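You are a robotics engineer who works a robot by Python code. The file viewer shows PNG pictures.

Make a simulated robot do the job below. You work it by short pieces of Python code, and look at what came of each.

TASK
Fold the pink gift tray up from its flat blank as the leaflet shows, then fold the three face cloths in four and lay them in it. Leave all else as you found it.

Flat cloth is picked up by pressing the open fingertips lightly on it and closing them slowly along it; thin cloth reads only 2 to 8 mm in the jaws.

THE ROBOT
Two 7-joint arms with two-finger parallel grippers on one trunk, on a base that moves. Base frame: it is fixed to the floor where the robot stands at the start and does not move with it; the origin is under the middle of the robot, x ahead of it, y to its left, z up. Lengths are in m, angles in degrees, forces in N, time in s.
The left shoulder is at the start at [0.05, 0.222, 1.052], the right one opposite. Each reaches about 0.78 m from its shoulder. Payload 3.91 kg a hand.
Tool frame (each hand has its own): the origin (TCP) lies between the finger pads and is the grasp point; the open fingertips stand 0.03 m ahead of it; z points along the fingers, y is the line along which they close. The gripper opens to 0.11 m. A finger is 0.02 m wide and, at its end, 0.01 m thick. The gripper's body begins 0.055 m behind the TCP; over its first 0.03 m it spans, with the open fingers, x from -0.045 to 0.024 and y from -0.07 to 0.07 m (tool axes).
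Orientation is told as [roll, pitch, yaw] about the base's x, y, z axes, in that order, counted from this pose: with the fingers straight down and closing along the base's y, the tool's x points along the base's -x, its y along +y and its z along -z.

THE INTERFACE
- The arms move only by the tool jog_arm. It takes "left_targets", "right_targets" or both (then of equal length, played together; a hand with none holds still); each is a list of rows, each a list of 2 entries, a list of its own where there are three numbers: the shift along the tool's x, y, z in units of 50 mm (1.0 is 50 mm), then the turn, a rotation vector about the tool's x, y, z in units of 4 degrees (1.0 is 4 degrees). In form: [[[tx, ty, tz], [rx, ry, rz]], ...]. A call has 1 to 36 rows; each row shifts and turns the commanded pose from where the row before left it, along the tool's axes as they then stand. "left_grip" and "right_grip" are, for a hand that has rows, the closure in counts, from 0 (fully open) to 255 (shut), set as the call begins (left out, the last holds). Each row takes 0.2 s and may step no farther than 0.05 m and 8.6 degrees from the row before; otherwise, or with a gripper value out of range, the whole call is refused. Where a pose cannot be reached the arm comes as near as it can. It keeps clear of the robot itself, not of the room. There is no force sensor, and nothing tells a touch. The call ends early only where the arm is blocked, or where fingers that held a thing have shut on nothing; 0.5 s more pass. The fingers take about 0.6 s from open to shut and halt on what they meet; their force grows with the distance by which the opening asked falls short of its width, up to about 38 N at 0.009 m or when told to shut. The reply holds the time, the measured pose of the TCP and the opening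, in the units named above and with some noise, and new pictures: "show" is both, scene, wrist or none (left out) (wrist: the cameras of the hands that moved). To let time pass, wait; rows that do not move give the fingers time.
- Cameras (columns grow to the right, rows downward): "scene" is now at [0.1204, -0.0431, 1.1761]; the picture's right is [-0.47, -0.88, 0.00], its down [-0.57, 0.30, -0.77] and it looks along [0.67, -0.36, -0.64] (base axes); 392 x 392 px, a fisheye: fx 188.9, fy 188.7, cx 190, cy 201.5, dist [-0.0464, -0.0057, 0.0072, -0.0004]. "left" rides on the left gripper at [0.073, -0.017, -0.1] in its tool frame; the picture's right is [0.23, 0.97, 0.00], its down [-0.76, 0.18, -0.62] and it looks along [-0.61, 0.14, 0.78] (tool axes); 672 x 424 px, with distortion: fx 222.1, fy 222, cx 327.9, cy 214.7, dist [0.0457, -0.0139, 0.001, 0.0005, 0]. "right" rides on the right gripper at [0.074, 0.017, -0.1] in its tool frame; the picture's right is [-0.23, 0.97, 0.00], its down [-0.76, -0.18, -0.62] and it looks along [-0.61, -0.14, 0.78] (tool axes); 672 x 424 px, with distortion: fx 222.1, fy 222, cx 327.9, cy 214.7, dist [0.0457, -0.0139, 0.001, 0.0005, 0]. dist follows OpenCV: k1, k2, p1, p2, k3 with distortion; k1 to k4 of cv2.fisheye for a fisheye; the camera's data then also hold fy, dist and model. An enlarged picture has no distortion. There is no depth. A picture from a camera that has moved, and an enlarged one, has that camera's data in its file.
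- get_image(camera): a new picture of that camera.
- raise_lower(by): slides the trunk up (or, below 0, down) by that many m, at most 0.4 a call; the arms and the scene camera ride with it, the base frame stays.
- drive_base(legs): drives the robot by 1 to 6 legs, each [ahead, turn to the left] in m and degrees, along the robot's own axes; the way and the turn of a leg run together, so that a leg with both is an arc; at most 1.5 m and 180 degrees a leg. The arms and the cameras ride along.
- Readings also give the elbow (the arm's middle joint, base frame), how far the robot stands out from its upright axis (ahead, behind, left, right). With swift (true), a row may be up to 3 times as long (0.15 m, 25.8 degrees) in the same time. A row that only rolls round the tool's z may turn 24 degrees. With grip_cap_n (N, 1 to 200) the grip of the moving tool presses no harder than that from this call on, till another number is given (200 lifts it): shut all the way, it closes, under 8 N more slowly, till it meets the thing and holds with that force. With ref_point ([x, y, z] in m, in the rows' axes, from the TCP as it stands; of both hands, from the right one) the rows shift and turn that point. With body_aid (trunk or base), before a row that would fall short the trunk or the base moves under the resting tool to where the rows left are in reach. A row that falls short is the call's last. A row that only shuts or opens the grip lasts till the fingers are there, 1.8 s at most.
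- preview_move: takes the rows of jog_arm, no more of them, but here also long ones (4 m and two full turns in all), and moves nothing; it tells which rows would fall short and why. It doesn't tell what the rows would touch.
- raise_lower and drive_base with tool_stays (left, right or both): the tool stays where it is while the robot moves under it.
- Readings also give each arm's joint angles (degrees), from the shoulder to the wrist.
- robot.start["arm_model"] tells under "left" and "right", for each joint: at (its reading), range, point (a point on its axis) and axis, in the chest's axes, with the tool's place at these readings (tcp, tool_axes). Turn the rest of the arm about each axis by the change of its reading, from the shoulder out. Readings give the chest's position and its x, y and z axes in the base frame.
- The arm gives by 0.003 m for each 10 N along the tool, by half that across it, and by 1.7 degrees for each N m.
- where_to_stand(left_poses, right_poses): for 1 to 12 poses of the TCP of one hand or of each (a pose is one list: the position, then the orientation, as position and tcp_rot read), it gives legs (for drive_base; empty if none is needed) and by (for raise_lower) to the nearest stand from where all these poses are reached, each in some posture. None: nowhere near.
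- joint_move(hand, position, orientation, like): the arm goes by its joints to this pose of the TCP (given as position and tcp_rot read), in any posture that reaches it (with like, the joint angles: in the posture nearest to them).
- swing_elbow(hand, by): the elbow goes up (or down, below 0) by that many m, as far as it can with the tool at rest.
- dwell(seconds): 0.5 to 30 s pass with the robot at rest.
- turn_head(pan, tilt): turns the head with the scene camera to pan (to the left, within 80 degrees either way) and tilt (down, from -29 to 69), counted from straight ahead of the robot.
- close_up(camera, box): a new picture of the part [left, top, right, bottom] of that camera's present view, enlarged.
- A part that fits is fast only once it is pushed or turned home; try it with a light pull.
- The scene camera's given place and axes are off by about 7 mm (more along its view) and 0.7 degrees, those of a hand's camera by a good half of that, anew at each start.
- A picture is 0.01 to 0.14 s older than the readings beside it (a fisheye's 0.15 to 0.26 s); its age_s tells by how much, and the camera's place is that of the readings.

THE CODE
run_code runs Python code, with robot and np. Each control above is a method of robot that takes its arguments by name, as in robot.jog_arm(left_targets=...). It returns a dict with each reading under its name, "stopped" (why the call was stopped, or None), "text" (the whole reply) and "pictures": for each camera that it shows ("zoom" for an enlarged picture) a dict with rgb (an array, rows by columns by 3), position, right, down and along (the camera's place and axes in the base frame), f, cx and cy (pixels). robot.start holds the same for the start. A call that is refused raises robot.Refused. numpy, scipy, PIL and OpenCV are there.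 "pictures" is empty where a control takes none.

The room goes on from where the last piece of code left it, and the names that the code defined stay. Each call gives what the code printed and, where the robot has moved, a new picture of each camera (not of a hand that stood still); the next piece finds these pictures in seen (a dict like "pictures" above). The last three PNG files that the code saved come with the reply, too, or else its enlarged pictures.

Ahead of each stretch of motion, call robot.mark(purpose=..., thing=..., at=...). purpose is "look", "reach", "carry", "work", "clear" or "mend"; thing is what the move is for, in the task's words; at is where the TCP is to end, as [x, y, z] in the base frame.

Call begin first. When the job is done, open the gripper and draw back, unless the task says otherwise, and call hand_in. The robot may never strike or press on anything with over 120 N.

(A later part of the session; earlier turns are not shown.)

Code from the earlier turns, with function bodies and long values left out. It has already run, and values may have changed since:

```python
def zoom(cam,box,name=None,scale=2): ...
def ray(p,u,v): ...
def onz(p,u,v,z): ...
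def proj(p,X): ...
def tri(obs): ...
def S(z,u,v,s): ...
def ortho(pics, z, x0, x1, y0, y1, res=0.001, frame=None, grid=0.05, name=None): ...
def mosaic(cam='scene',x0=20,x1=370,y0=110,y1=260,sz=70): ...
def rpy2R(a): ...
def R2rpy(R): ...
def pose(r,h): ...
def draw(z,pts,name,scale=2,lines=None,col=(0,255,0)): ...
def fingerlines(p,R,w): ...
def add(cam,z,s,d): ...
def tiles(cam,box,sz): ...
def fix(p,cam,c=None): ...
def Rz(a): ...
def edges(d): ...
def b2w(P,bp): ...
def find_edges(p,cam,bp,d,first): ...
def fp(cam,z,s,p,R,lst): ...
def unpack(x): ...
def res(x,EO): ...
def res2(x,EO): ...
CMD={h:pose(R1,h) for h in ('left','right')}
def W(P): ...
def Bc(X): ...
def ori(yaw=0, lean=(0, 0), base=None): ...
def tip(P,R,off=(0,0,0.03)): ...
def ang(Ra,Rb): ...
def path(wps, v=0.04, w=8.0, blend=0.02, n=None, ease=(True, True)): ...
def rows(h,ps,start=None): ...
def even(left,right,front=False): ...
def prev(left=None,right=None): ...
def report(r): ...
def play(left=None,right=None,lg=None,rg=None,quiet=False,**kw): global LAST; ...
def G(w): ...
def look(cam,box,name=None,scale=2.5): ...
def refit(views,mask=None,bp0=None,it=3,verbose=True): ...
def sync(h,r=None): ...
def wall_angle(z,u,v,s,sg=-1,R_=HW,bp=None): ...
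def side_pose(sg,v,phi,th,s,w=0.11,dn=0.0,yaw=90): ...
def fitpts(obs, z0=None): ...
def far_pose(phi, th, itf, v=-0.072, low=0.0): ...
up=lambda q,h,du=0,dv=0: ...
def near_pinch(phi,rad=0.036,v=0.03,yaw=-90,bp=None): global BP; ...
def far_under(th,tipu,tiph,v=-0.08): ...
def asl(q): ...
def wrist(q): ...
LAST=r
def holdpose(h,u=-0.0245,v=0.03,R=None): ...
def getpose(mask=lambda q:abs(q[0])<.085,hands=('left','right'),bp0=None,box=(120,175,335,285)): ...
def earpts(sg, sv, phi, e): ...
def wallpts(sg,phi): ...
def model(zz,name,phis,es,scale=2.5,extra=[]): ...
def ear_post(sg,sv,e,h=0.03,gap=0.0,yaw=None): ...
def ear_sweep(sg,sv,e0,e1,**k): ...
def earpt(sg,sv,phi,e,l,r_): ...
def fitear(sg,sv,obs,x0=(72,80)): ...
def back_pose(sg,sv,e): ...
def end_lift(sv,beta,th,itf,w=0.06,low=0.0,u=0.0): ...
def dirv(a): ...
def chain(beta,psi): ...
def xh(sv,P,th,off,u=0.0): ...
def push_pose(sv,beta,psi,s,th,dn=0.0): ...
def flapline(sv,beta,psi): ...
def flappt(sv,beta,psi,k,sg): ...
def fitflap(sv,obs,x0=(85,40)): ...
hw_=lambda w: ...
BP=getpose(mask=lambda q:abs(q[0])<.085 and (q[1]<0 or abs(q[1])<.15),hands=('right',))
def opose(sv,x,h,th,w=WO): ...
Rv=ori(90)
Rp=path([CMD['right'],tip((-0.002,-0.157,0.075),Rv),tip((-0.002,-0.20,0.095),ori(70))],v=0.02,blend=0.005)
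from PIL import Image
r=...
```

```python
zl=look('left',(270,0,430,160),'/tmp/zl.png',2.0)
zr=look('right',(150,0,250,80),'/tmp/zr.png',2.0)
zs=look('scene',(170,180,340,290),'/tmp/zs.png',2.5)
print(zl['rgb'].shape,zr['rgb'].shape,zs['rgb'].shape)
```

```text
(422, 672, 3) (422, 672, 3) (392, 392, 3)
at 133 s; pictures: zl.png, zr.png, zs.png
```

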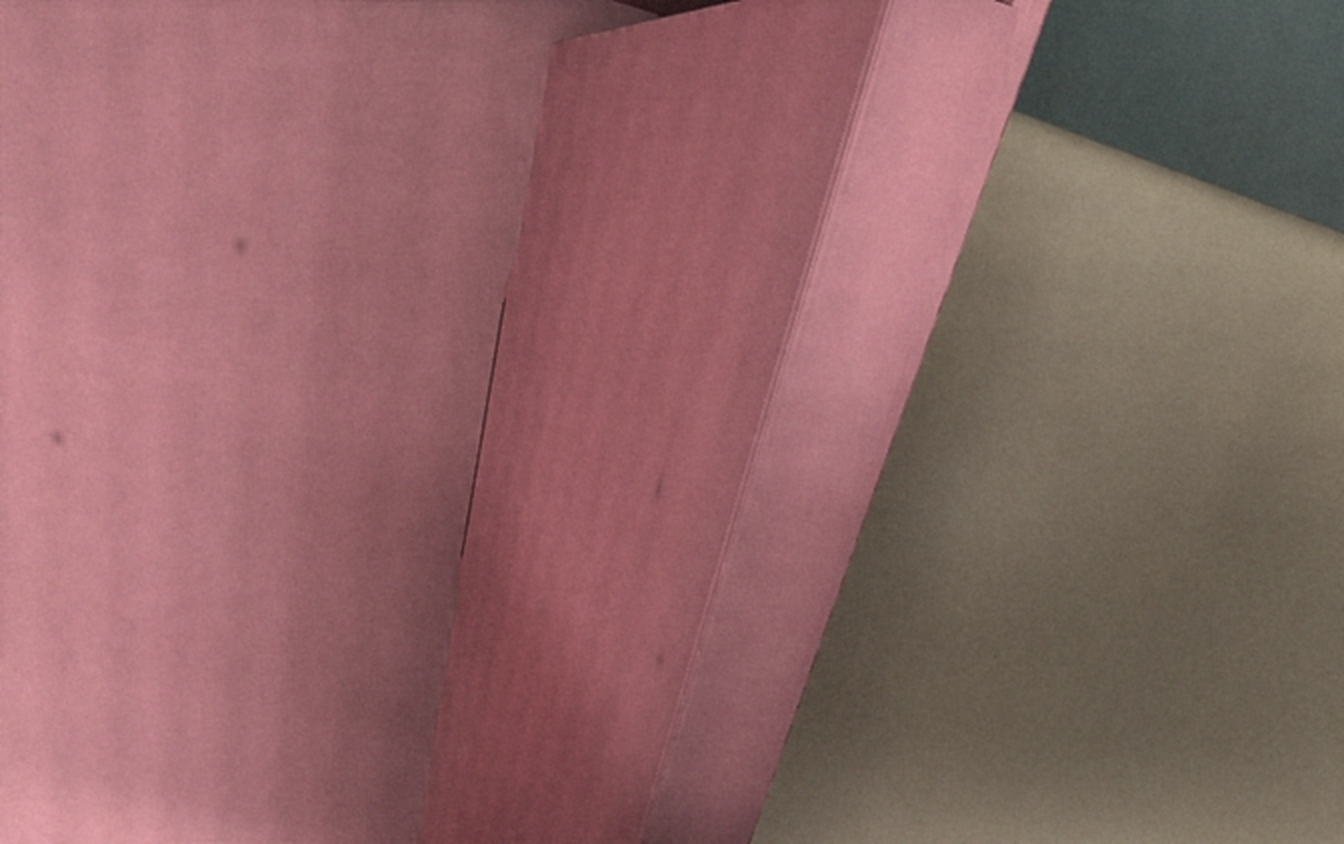

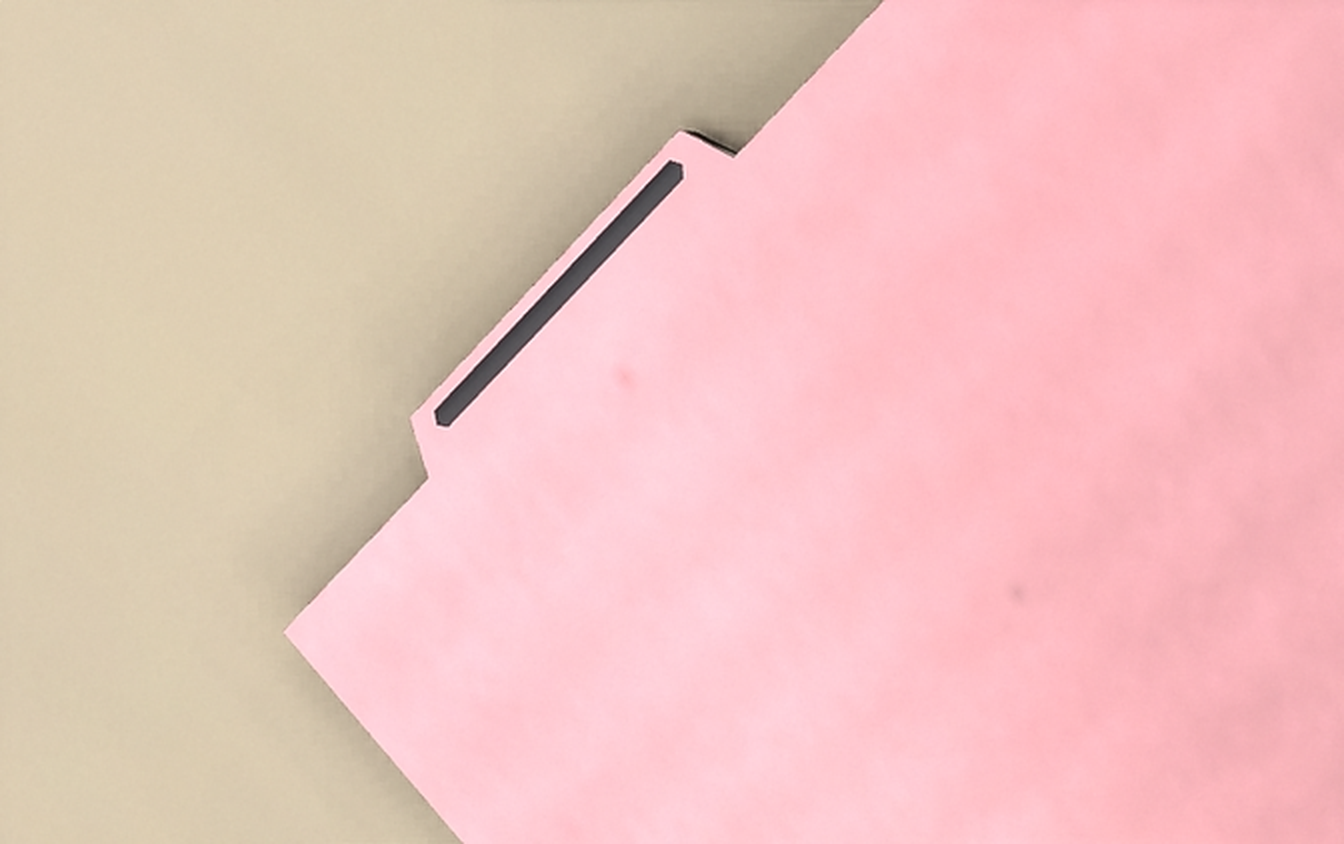

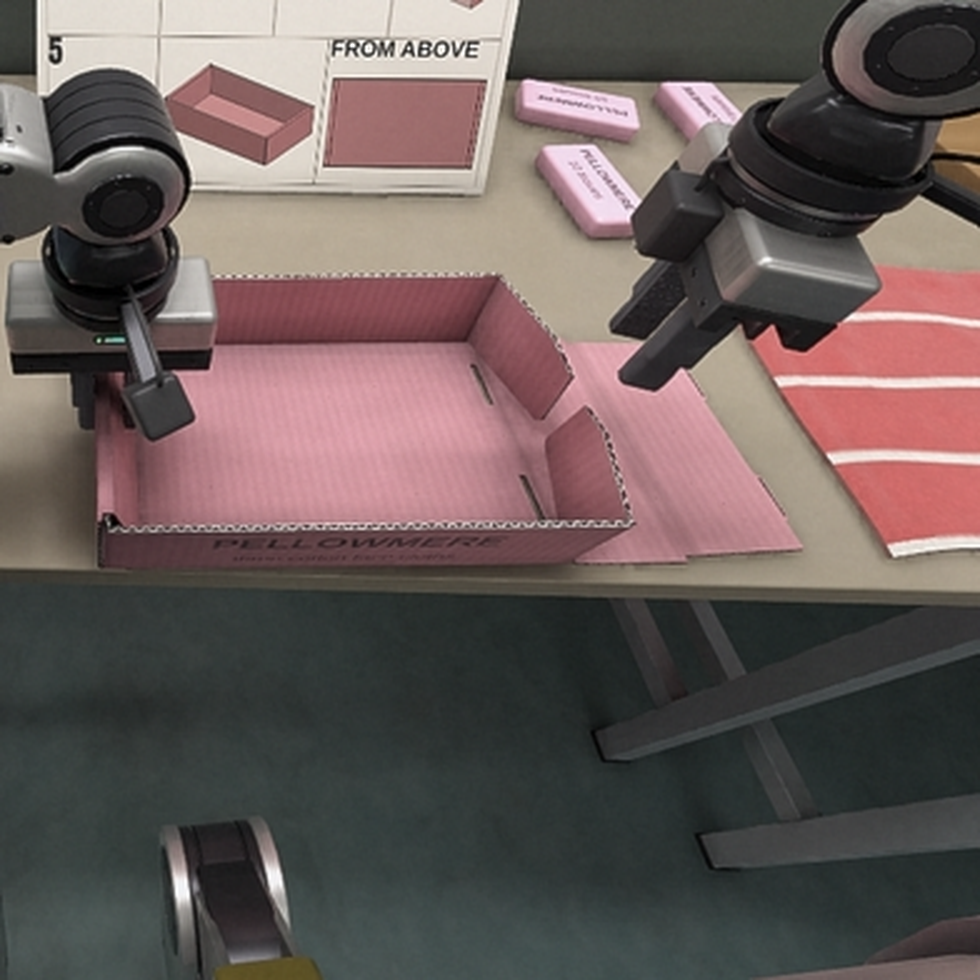

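```python
bp0=BP.copy(); bp0[:3]=W((0,-0.019,0))
b=getpose(mask=lambda q:abs(q[0])<.085 and (q[1]<0),bp0=bp0,hands=('right',),box=(200,200,335,275))
BPold=BP.copy(); BP=b
for nm,(u,v) in {'foot corner':(550,45),'dark top':(503,298),'dark bot':(462,555),'foot low':(425,840)}.items():
    for h in (0,0.002,0.004):
        print(nm,h,Bc(onz(*S(zl,u,v,2),BP[2]+h)))
for nm,(u,v) in {'top in':(880,0),'top in2':(640,840),'top out':(1050,0),'top out2':(750,840)}.items():
    for h in (0.072,0.075):
        print(nm,h,Bc(onz(*S(zl,u,v,2),BP[2]+h)))
print(Bc(zl['position']), Bc(CMD['left'][0]))
report(LAST)
```

```text
fit [  0.5418  -0.3195   0.8032 -10.0293] 110 0.13220991663177342 mm
moved [-0.0018 -0.0217  0.    ] -0.5
foot corner 0 [-0.0817  0.1228  0.    ]
foot corner 0.002 [-0.0816  0.1229  0.002 ]
foot corner 0.004 [-0.0814  0.123   0.004 ]
dark top 0 [-0.06    0.1224  0.    ]
dark top 0.002 [-0.0602  0.1225  0.002 ]
dark top 0.004 [-0.0603  0.1225  0.004 ]
dark bot 0 [-0.0329  0.1226  0.    ]
dark bot 0.002 [-0.0334  0.1227  0.002 ]
dark bot 0.004 [-0.0338  0.1228  0.004 ]
foot low 0 [0.0059 0.1242 0.    ]
foot low 0.002 [0.005  0.1242 0.002 ]
foot low 0.004 [0.004  0.1243 0.004 ]
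top in 0.072 [-0.0834  0.1424  0.072 ]
top in 0.075 [-0.083   0.1419  0.075 ]
top in2 0.072 [-0.0322  0.1427  0.072 ]
top in2 0.075 [-0.0335  0.1422  0.075 ]
top out 0.072 [-0.0855  0.1515  0.072 ]
top out 0.075 [-0.085   0.1508  0.075 ]
top out2 0.072 [-0.0343  0.1514  0.072 ]
top out2 0.075 [-0.0355  0.1506  0.075 ]
[-0.0721  0.1275  0.1644] [0.0006 0.1436 0.063 ]
left tcpB [0.0009 0.1427 0.0642] err [ 0.3369 -0.8406  1.2   ] rot [-1.3 -0.1 -0.2] w 0.0183 q [77.3, 9.2, -92.8, 94.8, 77.2, -85.1, 82.6]
right tcpB [ 0.001  -0.1781  0.1251] err [-0.3792  0.2243  0.1   ] rot [ 0.   0.  -0.1] w 0.0291 q [69.7, 81.5, -73.8, 118.2, 85.6, -88.0, -30.1]
t 133.4 chest z 1.1465 stopped None
at 133 s; pictures: 512_zoom.png, 513_zoom.png, 514_zoom.png
```

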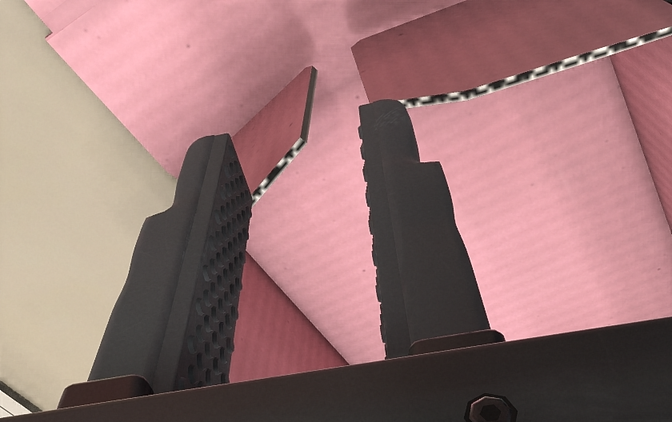

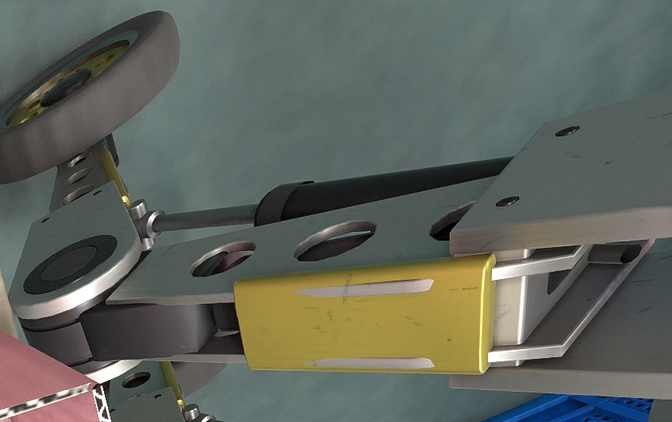

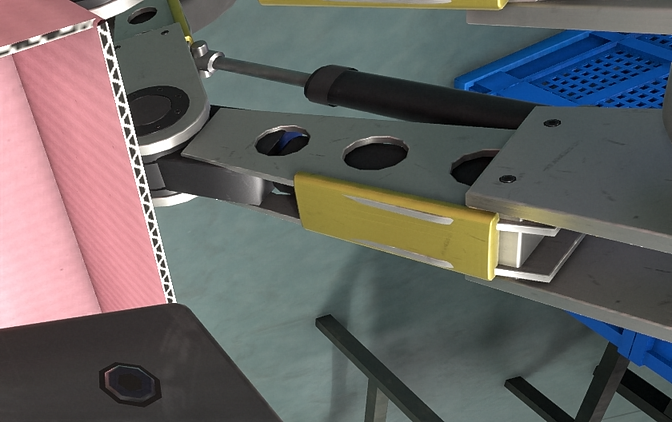

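```python
Rl=CMD['left'][1]
Rl=ori(0,(0,0))
q1=tip((0.0,0.1365,0.028),Rl); q2=tip((0.0,0.1345,0.0065),Rl)
robot.mark(purpose='work',thing='pink gift tray: left inner wall',at=list(map(float,q2[0])))
ps=path([CMD['left'],q1,q2],v=0.010,blend=0.004)
print(len(ps))
r=play(left=ps,lg=G(0.035))
q3=tip((0.0,0.146,0.0065),Rl)
r=play(left=path([CMD['left'],q3],n=3)+[q3],lg=255)
print(r['text'])
zl=look('left',(270,0,430,160),'/tmp/zl.png',2.0)
zs=look('scene',(170,180,340,290),'/tmp/zs.png',2.5)
```

```text
5
left tcpB [0.0005 0.1336 0.0369] err [ 0.5168 -0.8876  0.4   ] rot [-0.  -0.1 -0.1] w 0.0348 q [75.7, 6.3, -96.1, 90.9, 75.5, -82.8, 82.1]
right tcpB [ 0.0011 -0.178   0.125 ] err [-0.2808  0.2417 -0.    ] rot [0. 0. 0.] w 0.0291 q [69.7, 81.5, -73.8, 118.2, 85.6, -88.0, -30.1]
t 134.9 chest z 1.1466 stopped None
left tcpB [0.0003 0.1459 0.0374] err [ 0.2805 -0.1416  0.9   ] rot [-0.2 -0.1  0. ] w 0.0087 q [75.7, 8.7, -95.9, 93.0, 75.3, -82.7, 81.9]
right tcpB [ 0.001  -0.1782  0.125 ] err [-0.3618  0.1258 -0.    ] rot [ 0.   0.  -0.1] w 0.0291 q [69.7, 81.5, -73.8, 118.2, 85.6, -88.0, -30.1]
t 136.2 chest z 1.1466 stopped None
clock: 136.2
left_position: [0.5675, -0.1759, 0.8406]
left_tcp_rot: [-0.2, -0.1, -10.0]
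left_gripper_width: 0.0087
left_joint angles: [75.7, 8.7, -95.9, 93.0, 75.3, -82.7, 81.9]
left_elbow: [0.558, 0.11, 1.071]
right_position: [0.5118, -0.4951, 0.9282]
right_tcp_rot: [0.0, 0.0, 60.4]
right_gripper_width: 0.0291
right_joint angles: [69.7, 81.5, -73.8, 118.2, 85.6, -88.0, -30.1]
right_elbow: [0.254, -0.623, 1.13]
left joints allow a turn about the tool's z of: [250.0, -110.0]
trunk travel left (down, up): [-0.388, 0.094]
robot x, y, heading: [0.1977, -0.0982, -5.7]
stands out: [0.42, 0.29, 0.3, 0.58]
chest position: [0.1961, -0.101, 1.1466]
chest axes: [[0.9946, -0.1034, 0.0002], [0.1034, 0.9946, -0.0001], [-0.0002, 0.0001, 1.0]]
head pan, tilt: [-4.9, 47.9]
at 136 s; pictures: scene, left, zl.png, zs.png
```

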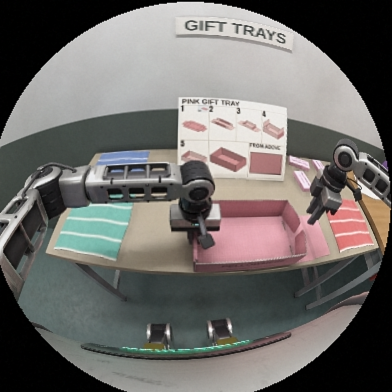

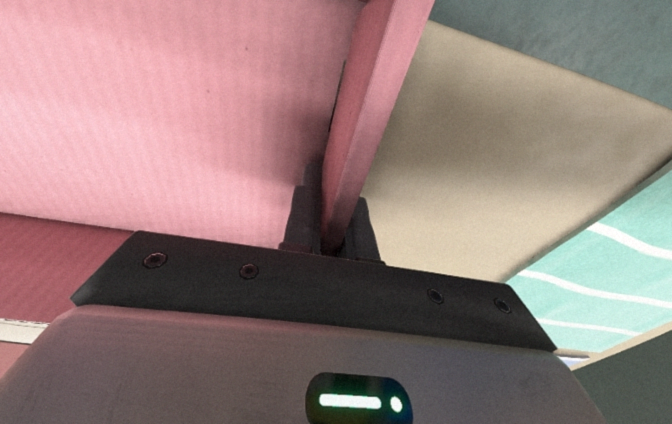

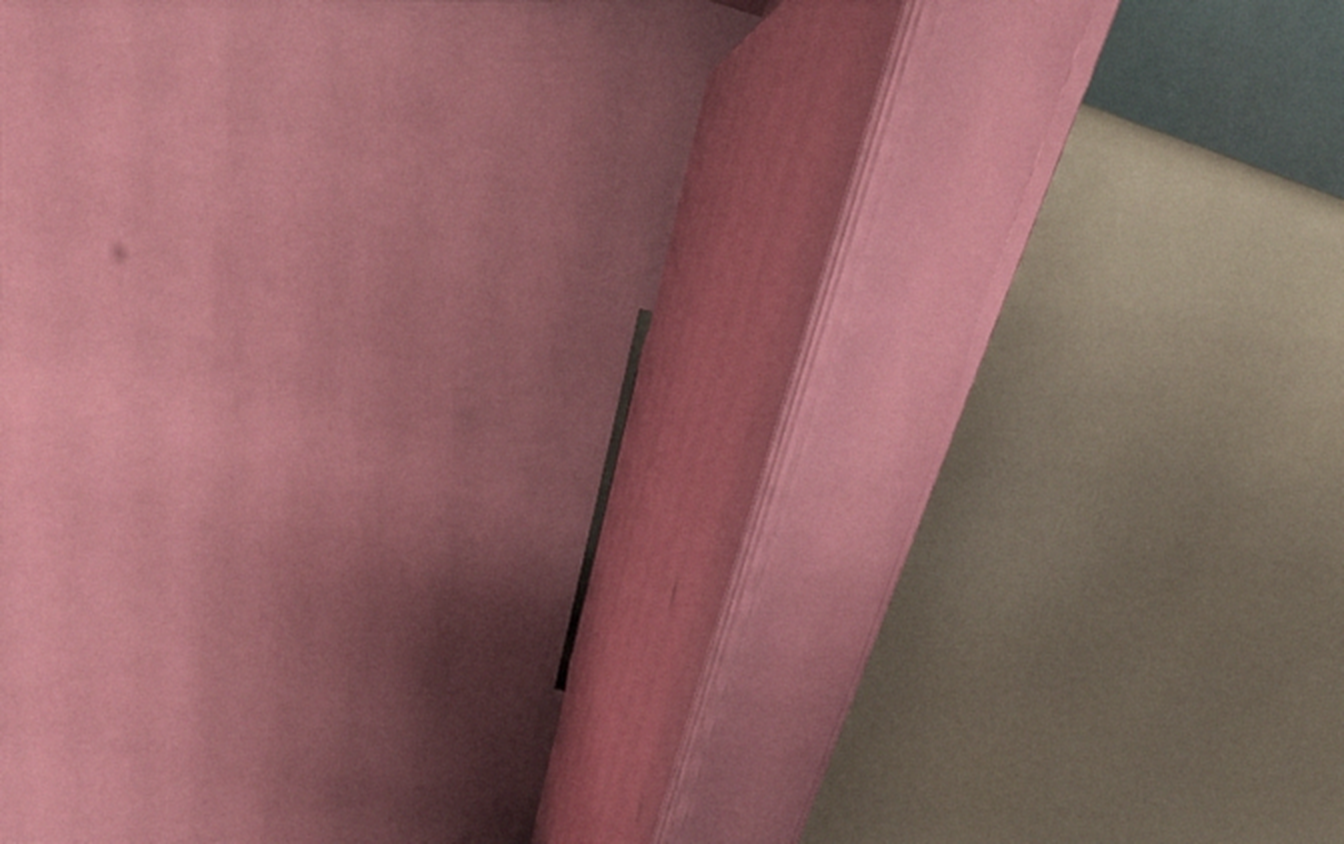

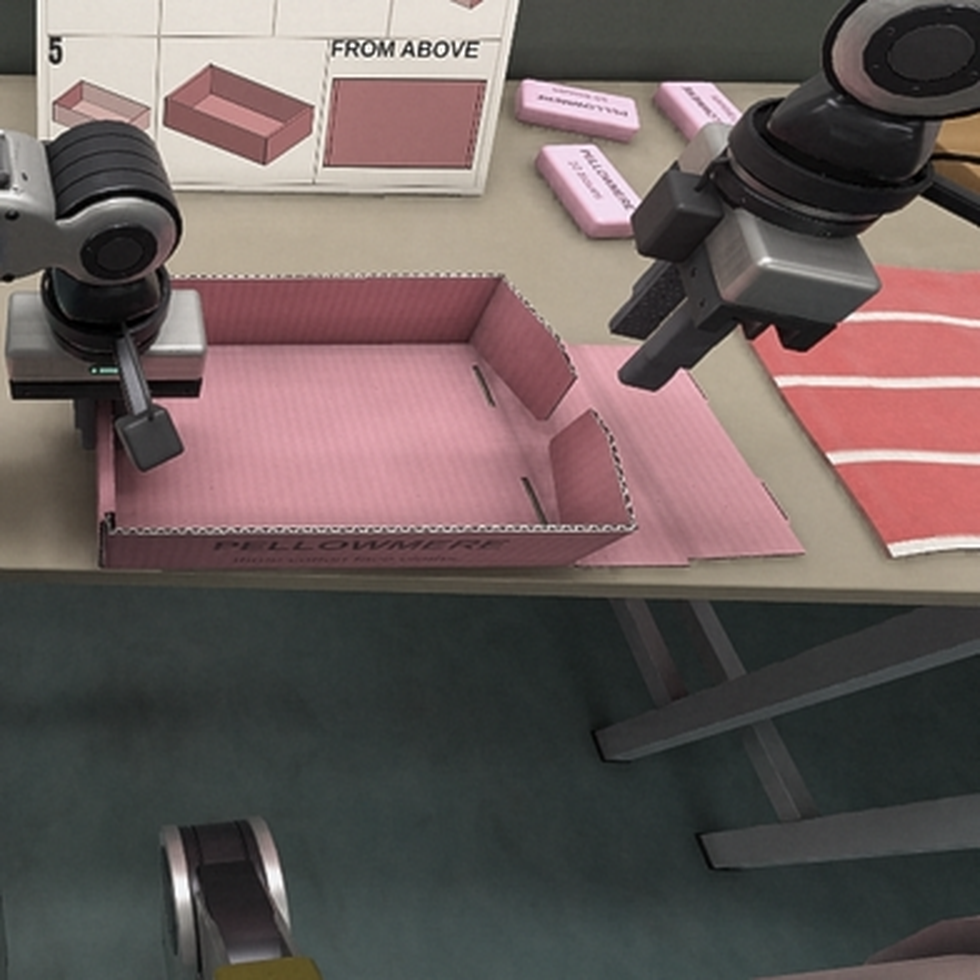

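```python
z1=look('left',(295,50,385,140),'/tmp/z1.png',2.0)
z2=look('scene',(172,225,212,265),'/tmp/z2.png',2.5)
z3=look('left',(320,0,440,70),'/tmp/z3.png',2.0)
print(Bc(zl['position']))
for nm,(u,v) in {'foot corner':(718,65),'slot tl':(639,310),'slot tr':(652,312),'slot bl':(556,688),'slot br':(566,690),'foot low':(535,840)}.items():
    for h in (0,0.003):
        print(nm,h,Bc(onz(*S(zl,u,v,2),BP[2]+h)))
for nm,(u,v) in {'top in':(905,0),'top in2':(655,840),'top out':(1120,0),'top out2':(803,840)}.items():
    for h in (0.072,0.075):
        print(nm,h,Bc(onz(*S(zl,u,v,2),BP[2]+h)))
```

```text
[-0.0727  0.1291  0.1374]
foot corner 0 [-0.0827  0.1421  0.    ]
foot corner 0.003 [-0.0825  0.1418  0.003 ]
slot tl 0 [-0.0646  0.1401  0.    ]
slot tl 0.003 [-0.0648  0.1398  0.003 ]
slot tr 0 [-0.0647  0.1413  0.    ]
slot tr 0.003 [-0.0649  0.141   0.003 ]
slot bl 0 [-0.0287  0.1402  0.    ]
slot bl 0.003 [-0.0297  0.1399  0.003 ]
slot br 0 [-0.0288  0.1413  0.    ]
slot br 0.003 [-0.0297  0.141   0.003 ]
foot low 0 [-0.0104  0.1417  0.    ]
foot low 0.003 [-0.0118  0.1414  0.003 ]
top in 0.072 [-0.0809  0.1419  0.072 ]
top in 0.075 [-0.0806  0.1413  0.075 ]
top in2 0.072 [-0.0446  0.1419  0.072 ]
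top in2 0.075 [-0.0459  0.1413  0.075 ]
top out 0.072 [-0.0828  0.1502  0.072 ]
top out 0.075 [-0.0823  0.1493  0.075 ]
top out2 0.072 [-0.0464  0.1502  0.072 ]
top out2 0.075 [-0.0476  0.1492  0.075 ]
at 136 s; pictures: z1.png, z2.png, z3.png
```

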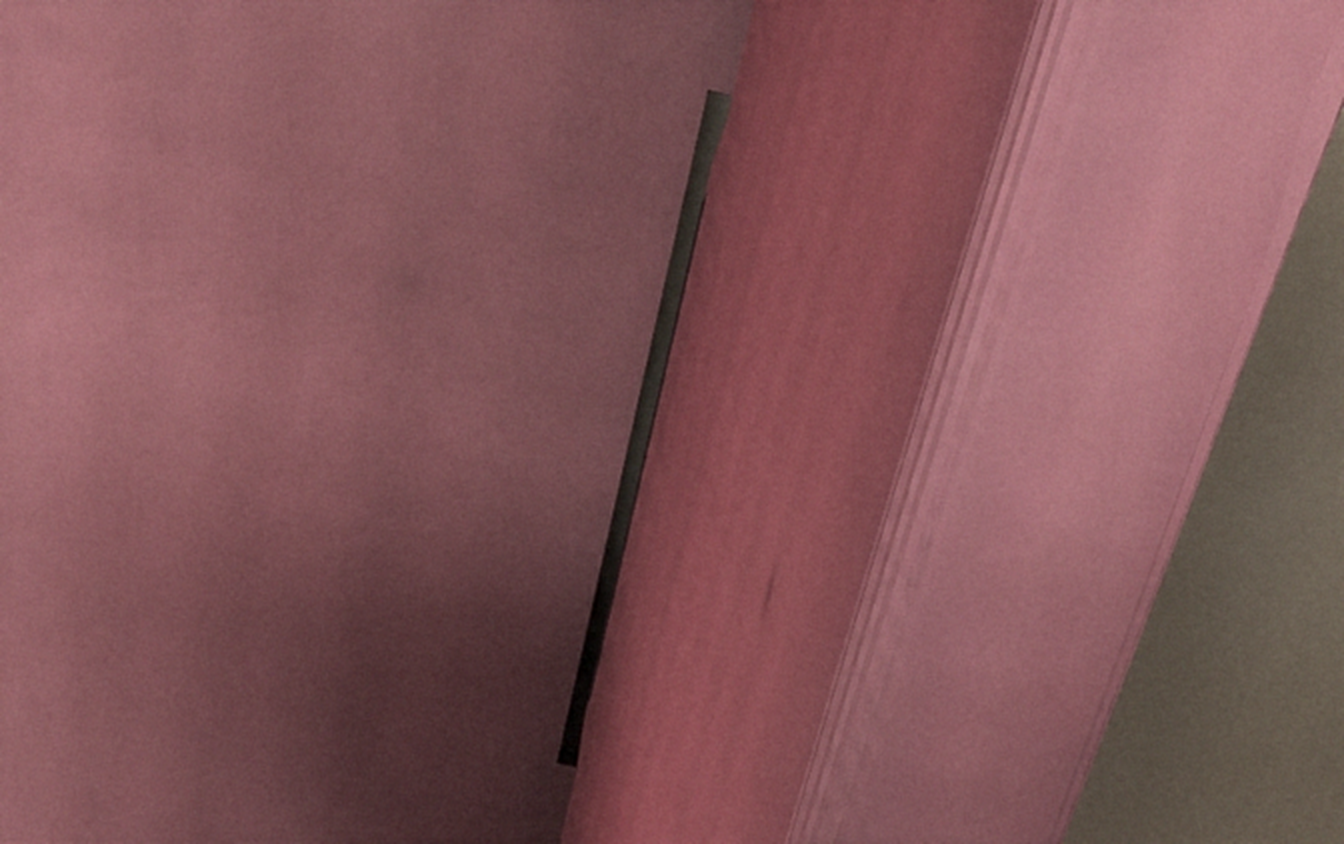

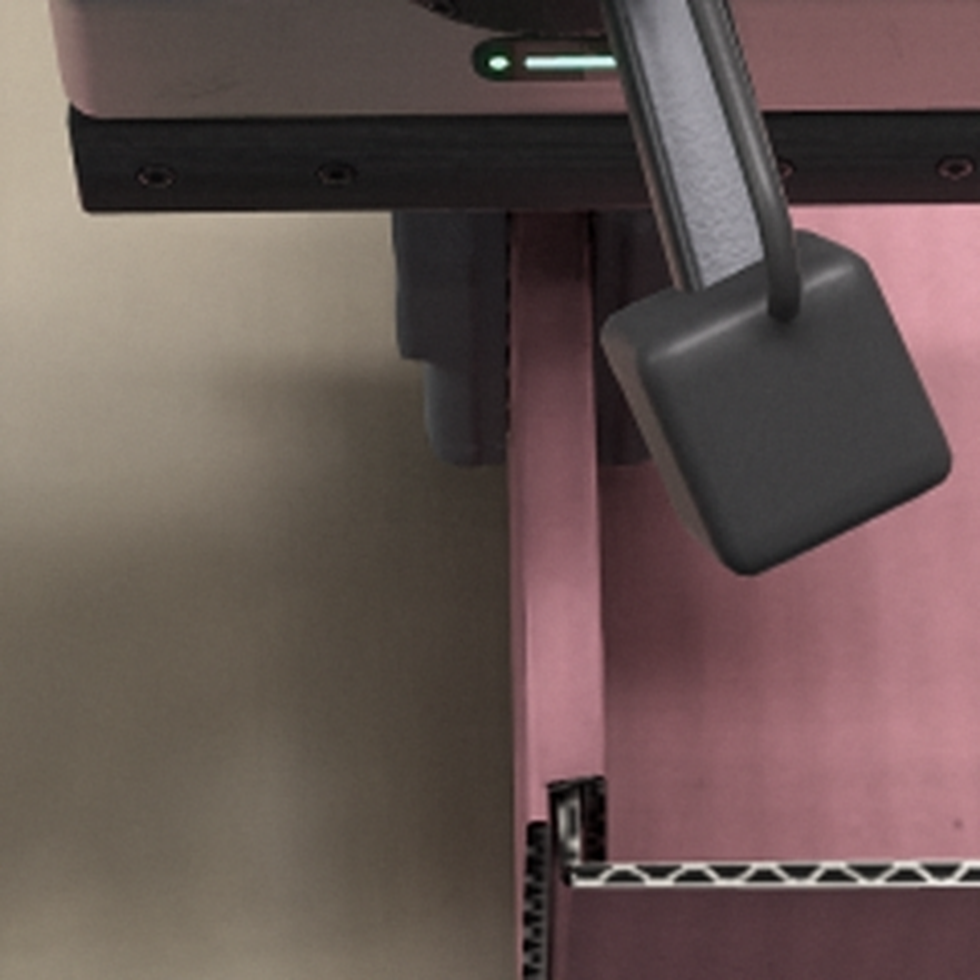

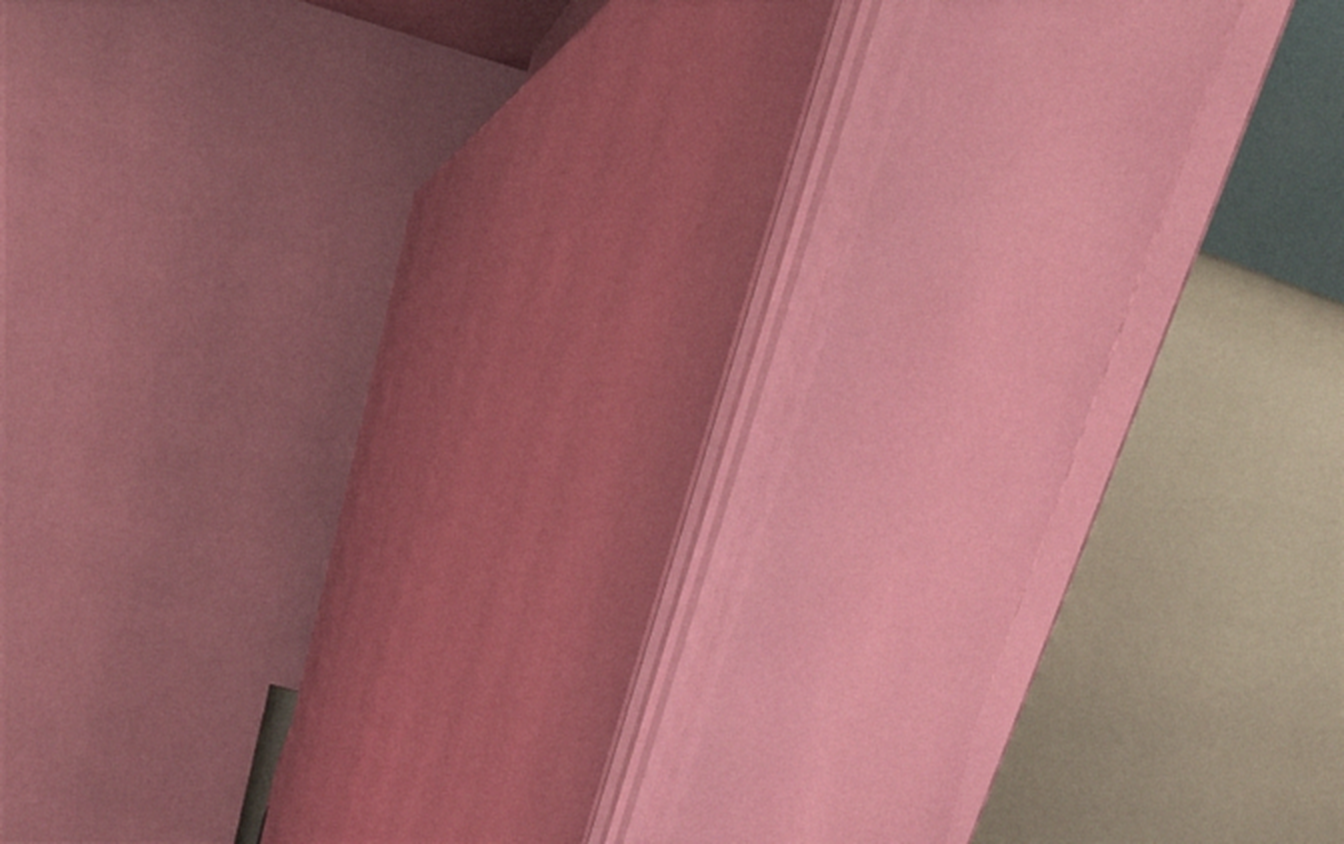

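```python
q=up(CMD['left'],0.001,0.03,0.025)
robot.mark(purpose='carry',thing='pink gift tray',at=list(map(float,q[0])))
r=play(left=path([CMD['left'],q],v=0.015),quiet=True)
BP[:3]=W((0.03,0.025,0))
robot.mark(purpose='work',thing='pink gift tray: left inner wall',at=list(map(float,up(q,0.012)[0])))
r=play(left=path([q,up(q,0.0015),up(q,0.012)],n=3,blend=0),lg=G(0.019))
z1=look('left',(290,30,410,150),'/tmp/z1.png',2.0)
p=proj(fix(robot.get_image(camera='scene')['pictures']['scene'],'scene'),W((-0.07,0.146,0.07)))[0]
z2=look('scene',(p[0]-20,p[1]-20,p[0]+20,p[1]+20),'/tmp/z2.png',2.5)
```

```text
left tcpB [-0.0005  0.1455  0.0496] err [-0.4691 -0.4706  0.1   ] rot [-0.2 -0.1  0.1] w 0.0186 q [77.1, 12.0, -94.0, 90.6, 77.2, -83.4, 75.8]
right tcpB [-0.0289 -0.2031  0.1249] err [-0.2634  0.1432 -0.1   ] rot [0. 0. 0.] w 0.0291 q [69.7, 81.5, -73.8, 118.1, 85.6, -88.0, -30.1]
t 138.9 chest z 1.1466 stopped None
at 139 s; pictures: scene, left, z1.png, z2.png
```

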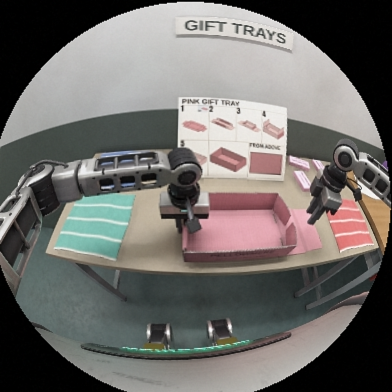

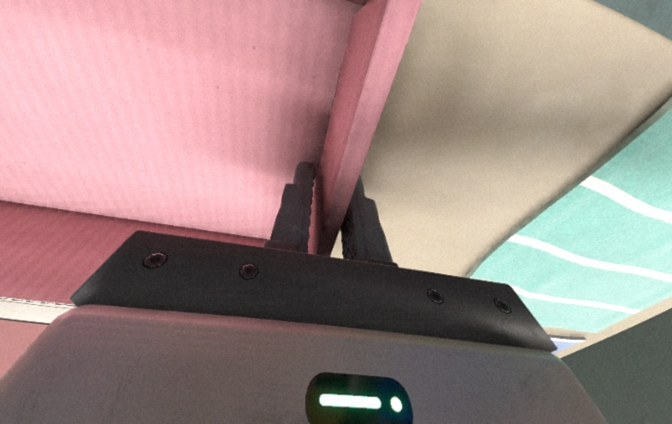

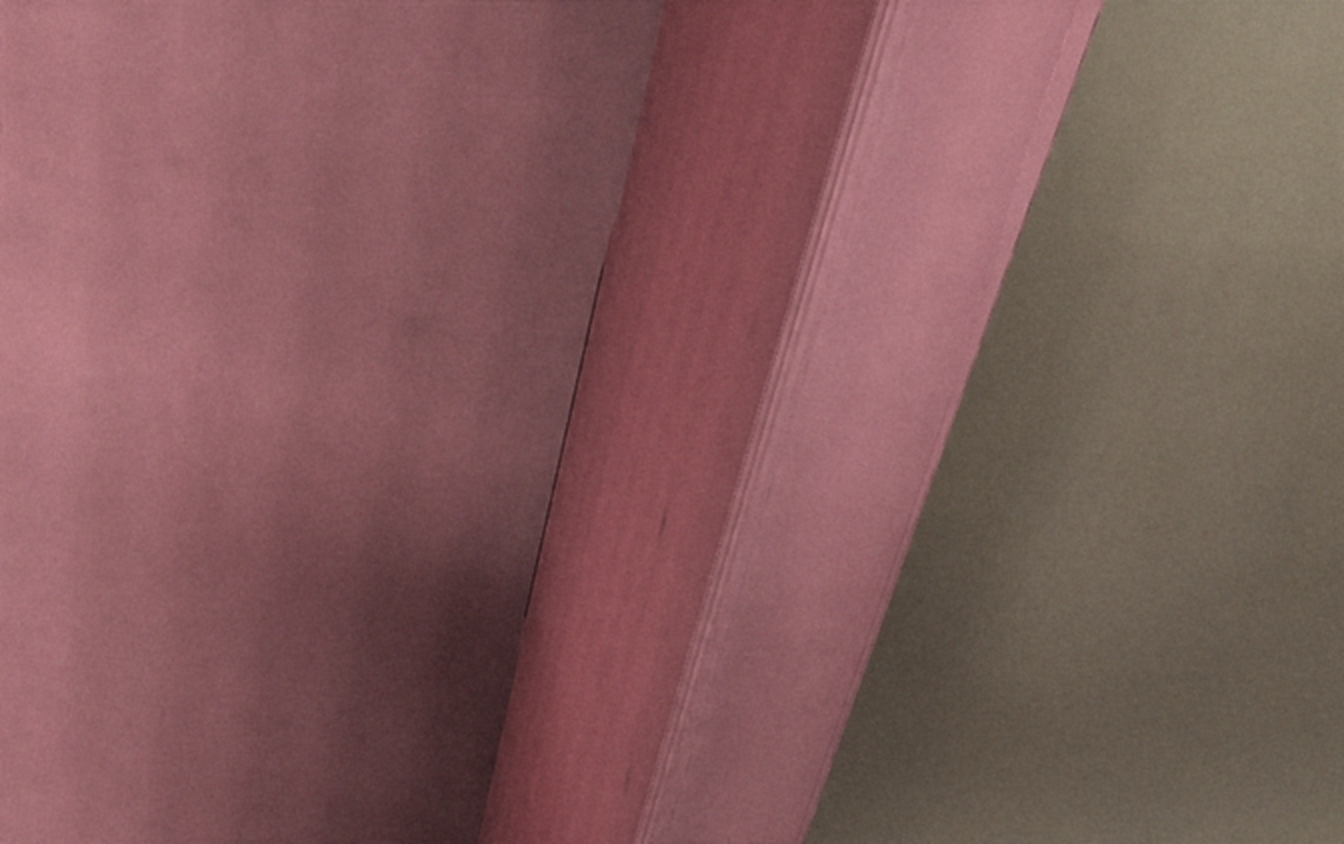

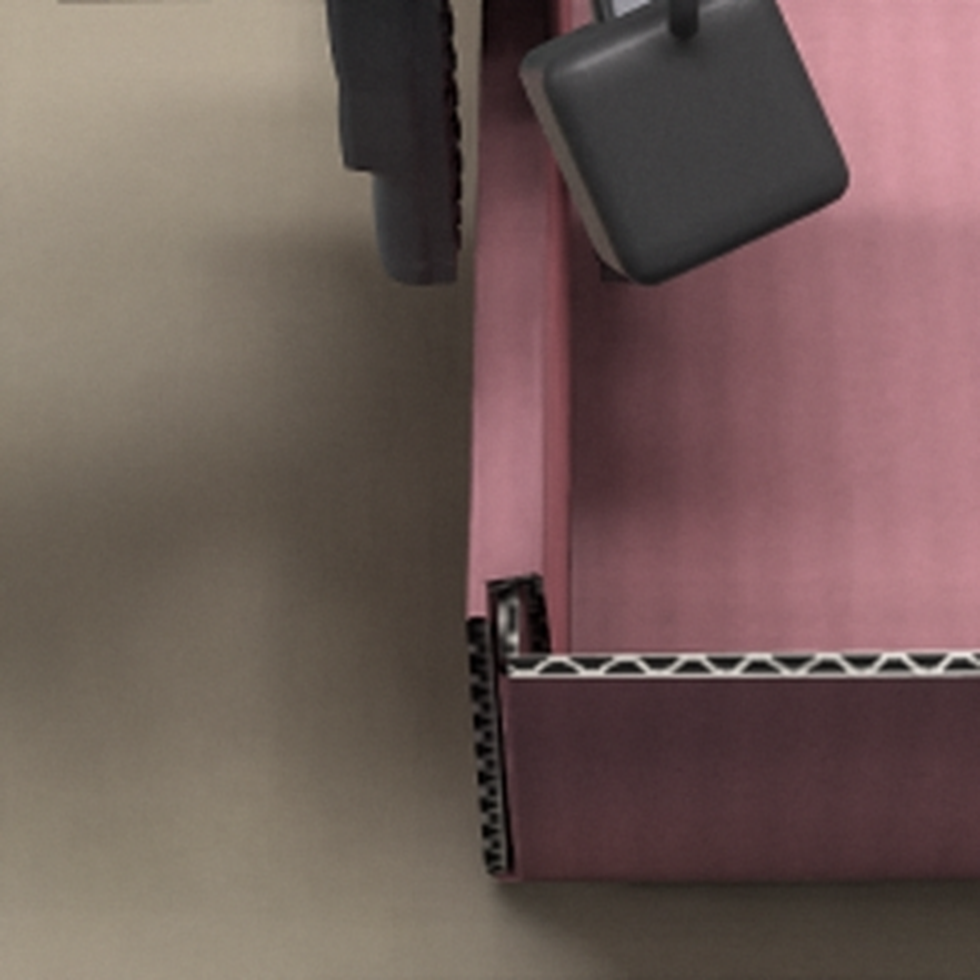

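```python
print(Bc(z1['position']))
for nm,(u,v) in {'foot top':(660,10),'bead t':(602,265),'bead b':(525,615),'foot low':(480,840)}.items():
    for h in (0,0.003):
        print(nm,h,Bc(onz(*S(z1,u,v,2),BP[2]+h)))
for nm,(u,v) in {'top in':(880,0),'top in2':(635,840),'top out':(1103,0),'top out2':(805,840)}.items():
    for h in (0.072,0.075):
        print(nm,h,Bc(onz(*S(z1,u,v,2),BP[2]+h)))
z3=look('left',(280,140,380,250),'/tmp/z3.png',2.0)
b=getpose(mask=lambda q:abs(q[0])<.085 and (q[1]<0),bp0=BP,hands=('right',),box=(200,200,335,275))
z3=look('left',(280,140,380,250),'/tmp/z3.png',2.0)
```

```text
[-0.0735  0.1288  0.1494]
foot top 0 [-0.0764  0.1399  0.    ]
foot top 0.003 [-0.0764  0.1397  0.003 ]
bead t 0 [-0.0605  0.1398  0.    ]
bead t 0.003 [-0.0607  0.1395  0.003 ]
bead b 0 [-0.0337  0.1397  0.    ]
bead b 0.003 [-0.0345  0.1395  0.003 ]
foot low 0 [-0.0126  0.1401  0.    ]
foot low 0.003 [-0.0139  0.1399  0.003 ]
top in 0.072 [-0.0771  0.1425  0.072 ]
top in 0.075 [-0.077  0.142  0.075]
top in2 0.072 [-0.0437  0.1422  0.072 ]
top in2 0.075 [-0.0448  0.1417  0.075 ]
top out 0.072 [-0.0789  0.1506  0.072 ]
top out 0.075 [-0.0787  0.1498  0.075 ]
top out2 0.072 [-0.0455  0.1505  0.072 ]
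top out2 0.075 [-0.0466  0.1497  0.075 ]
fit [  0.5744  -0.3006   0.8032 -10.2781] 126 0.17339287183712473 mm
moved [-0.0012 -0.0008  0.    ] -0.25
at 139 s; pictures: z3.png
```

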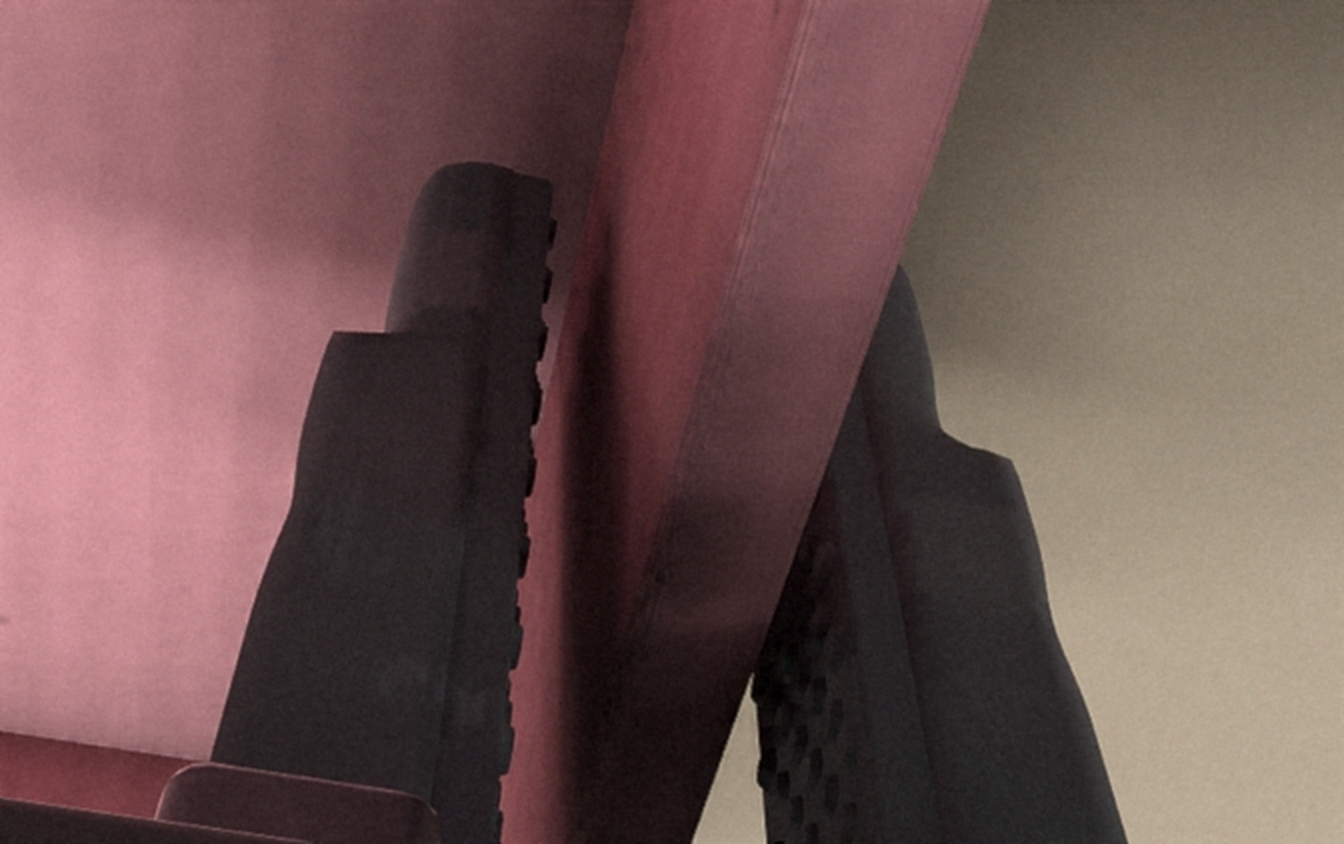

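```python
BP=b
Rl=ori(0,(0,0)); Rp=ori(0,(0,-7))
qa=tip((0,0.1465,0.070),Rl); qb=tip((0,0.1455,0.083),ori(0,(0,-4)))
qc=tip((0,0.1435,0.078),Rp); qd=tip((0,0.1435,0.067),Rp)
robot.mark(purpose='work',thing='pink gift tray: top of the left end wall',at=list(map(float,qd[0])))
play(left=path([CMD['left'],qa,qb],v=0.03,blend=0.004),quiet=True)
r=play(left=[qc]+path([qc,qd],n=3,ease=(False,True)),lg=255)
p_,R_=pose(r,'left');print('tip',Bc(p_+R_[:,2]*0.03))
z1=look('left',(270,70,390,190),'/tmp/z1.png',2.0)
p=proj(fix(robot.get_image(camera='scene')['pictures']['scene'],'scene'),W((-0.07,0.146,0.07)))[0]
z2=look('scene',(p[0]-20,p[1]-20,p[0]+20,p[1]+20),'/tmp/z2.png',2.5)
```

```text
left tcpB [-0.0002  0.1387  0.1041] err [-0.2444 -1.1276  7.3236] rot [-0.1 -0.2 -0. ] w 0.0 q [84.0, 6.8, -92.7, 88.5, 82.6, -93.2, 77.7]
right tcpB [-0.0274 -0.2023  0.1254] err [-0.9079  0.3302  0.4   ] rot [-0.  -0.1  0. ] w 0.0291 q [69.6, 81.5, -73.9, 118.1, 85.5, -87.8, -30.1]
t 141.0 chest z 1.1472 stopped None
tip [-0.0001  0.1423  0.0743]
at 141 s; pictures: scene, left, z1.png, z2.png
```

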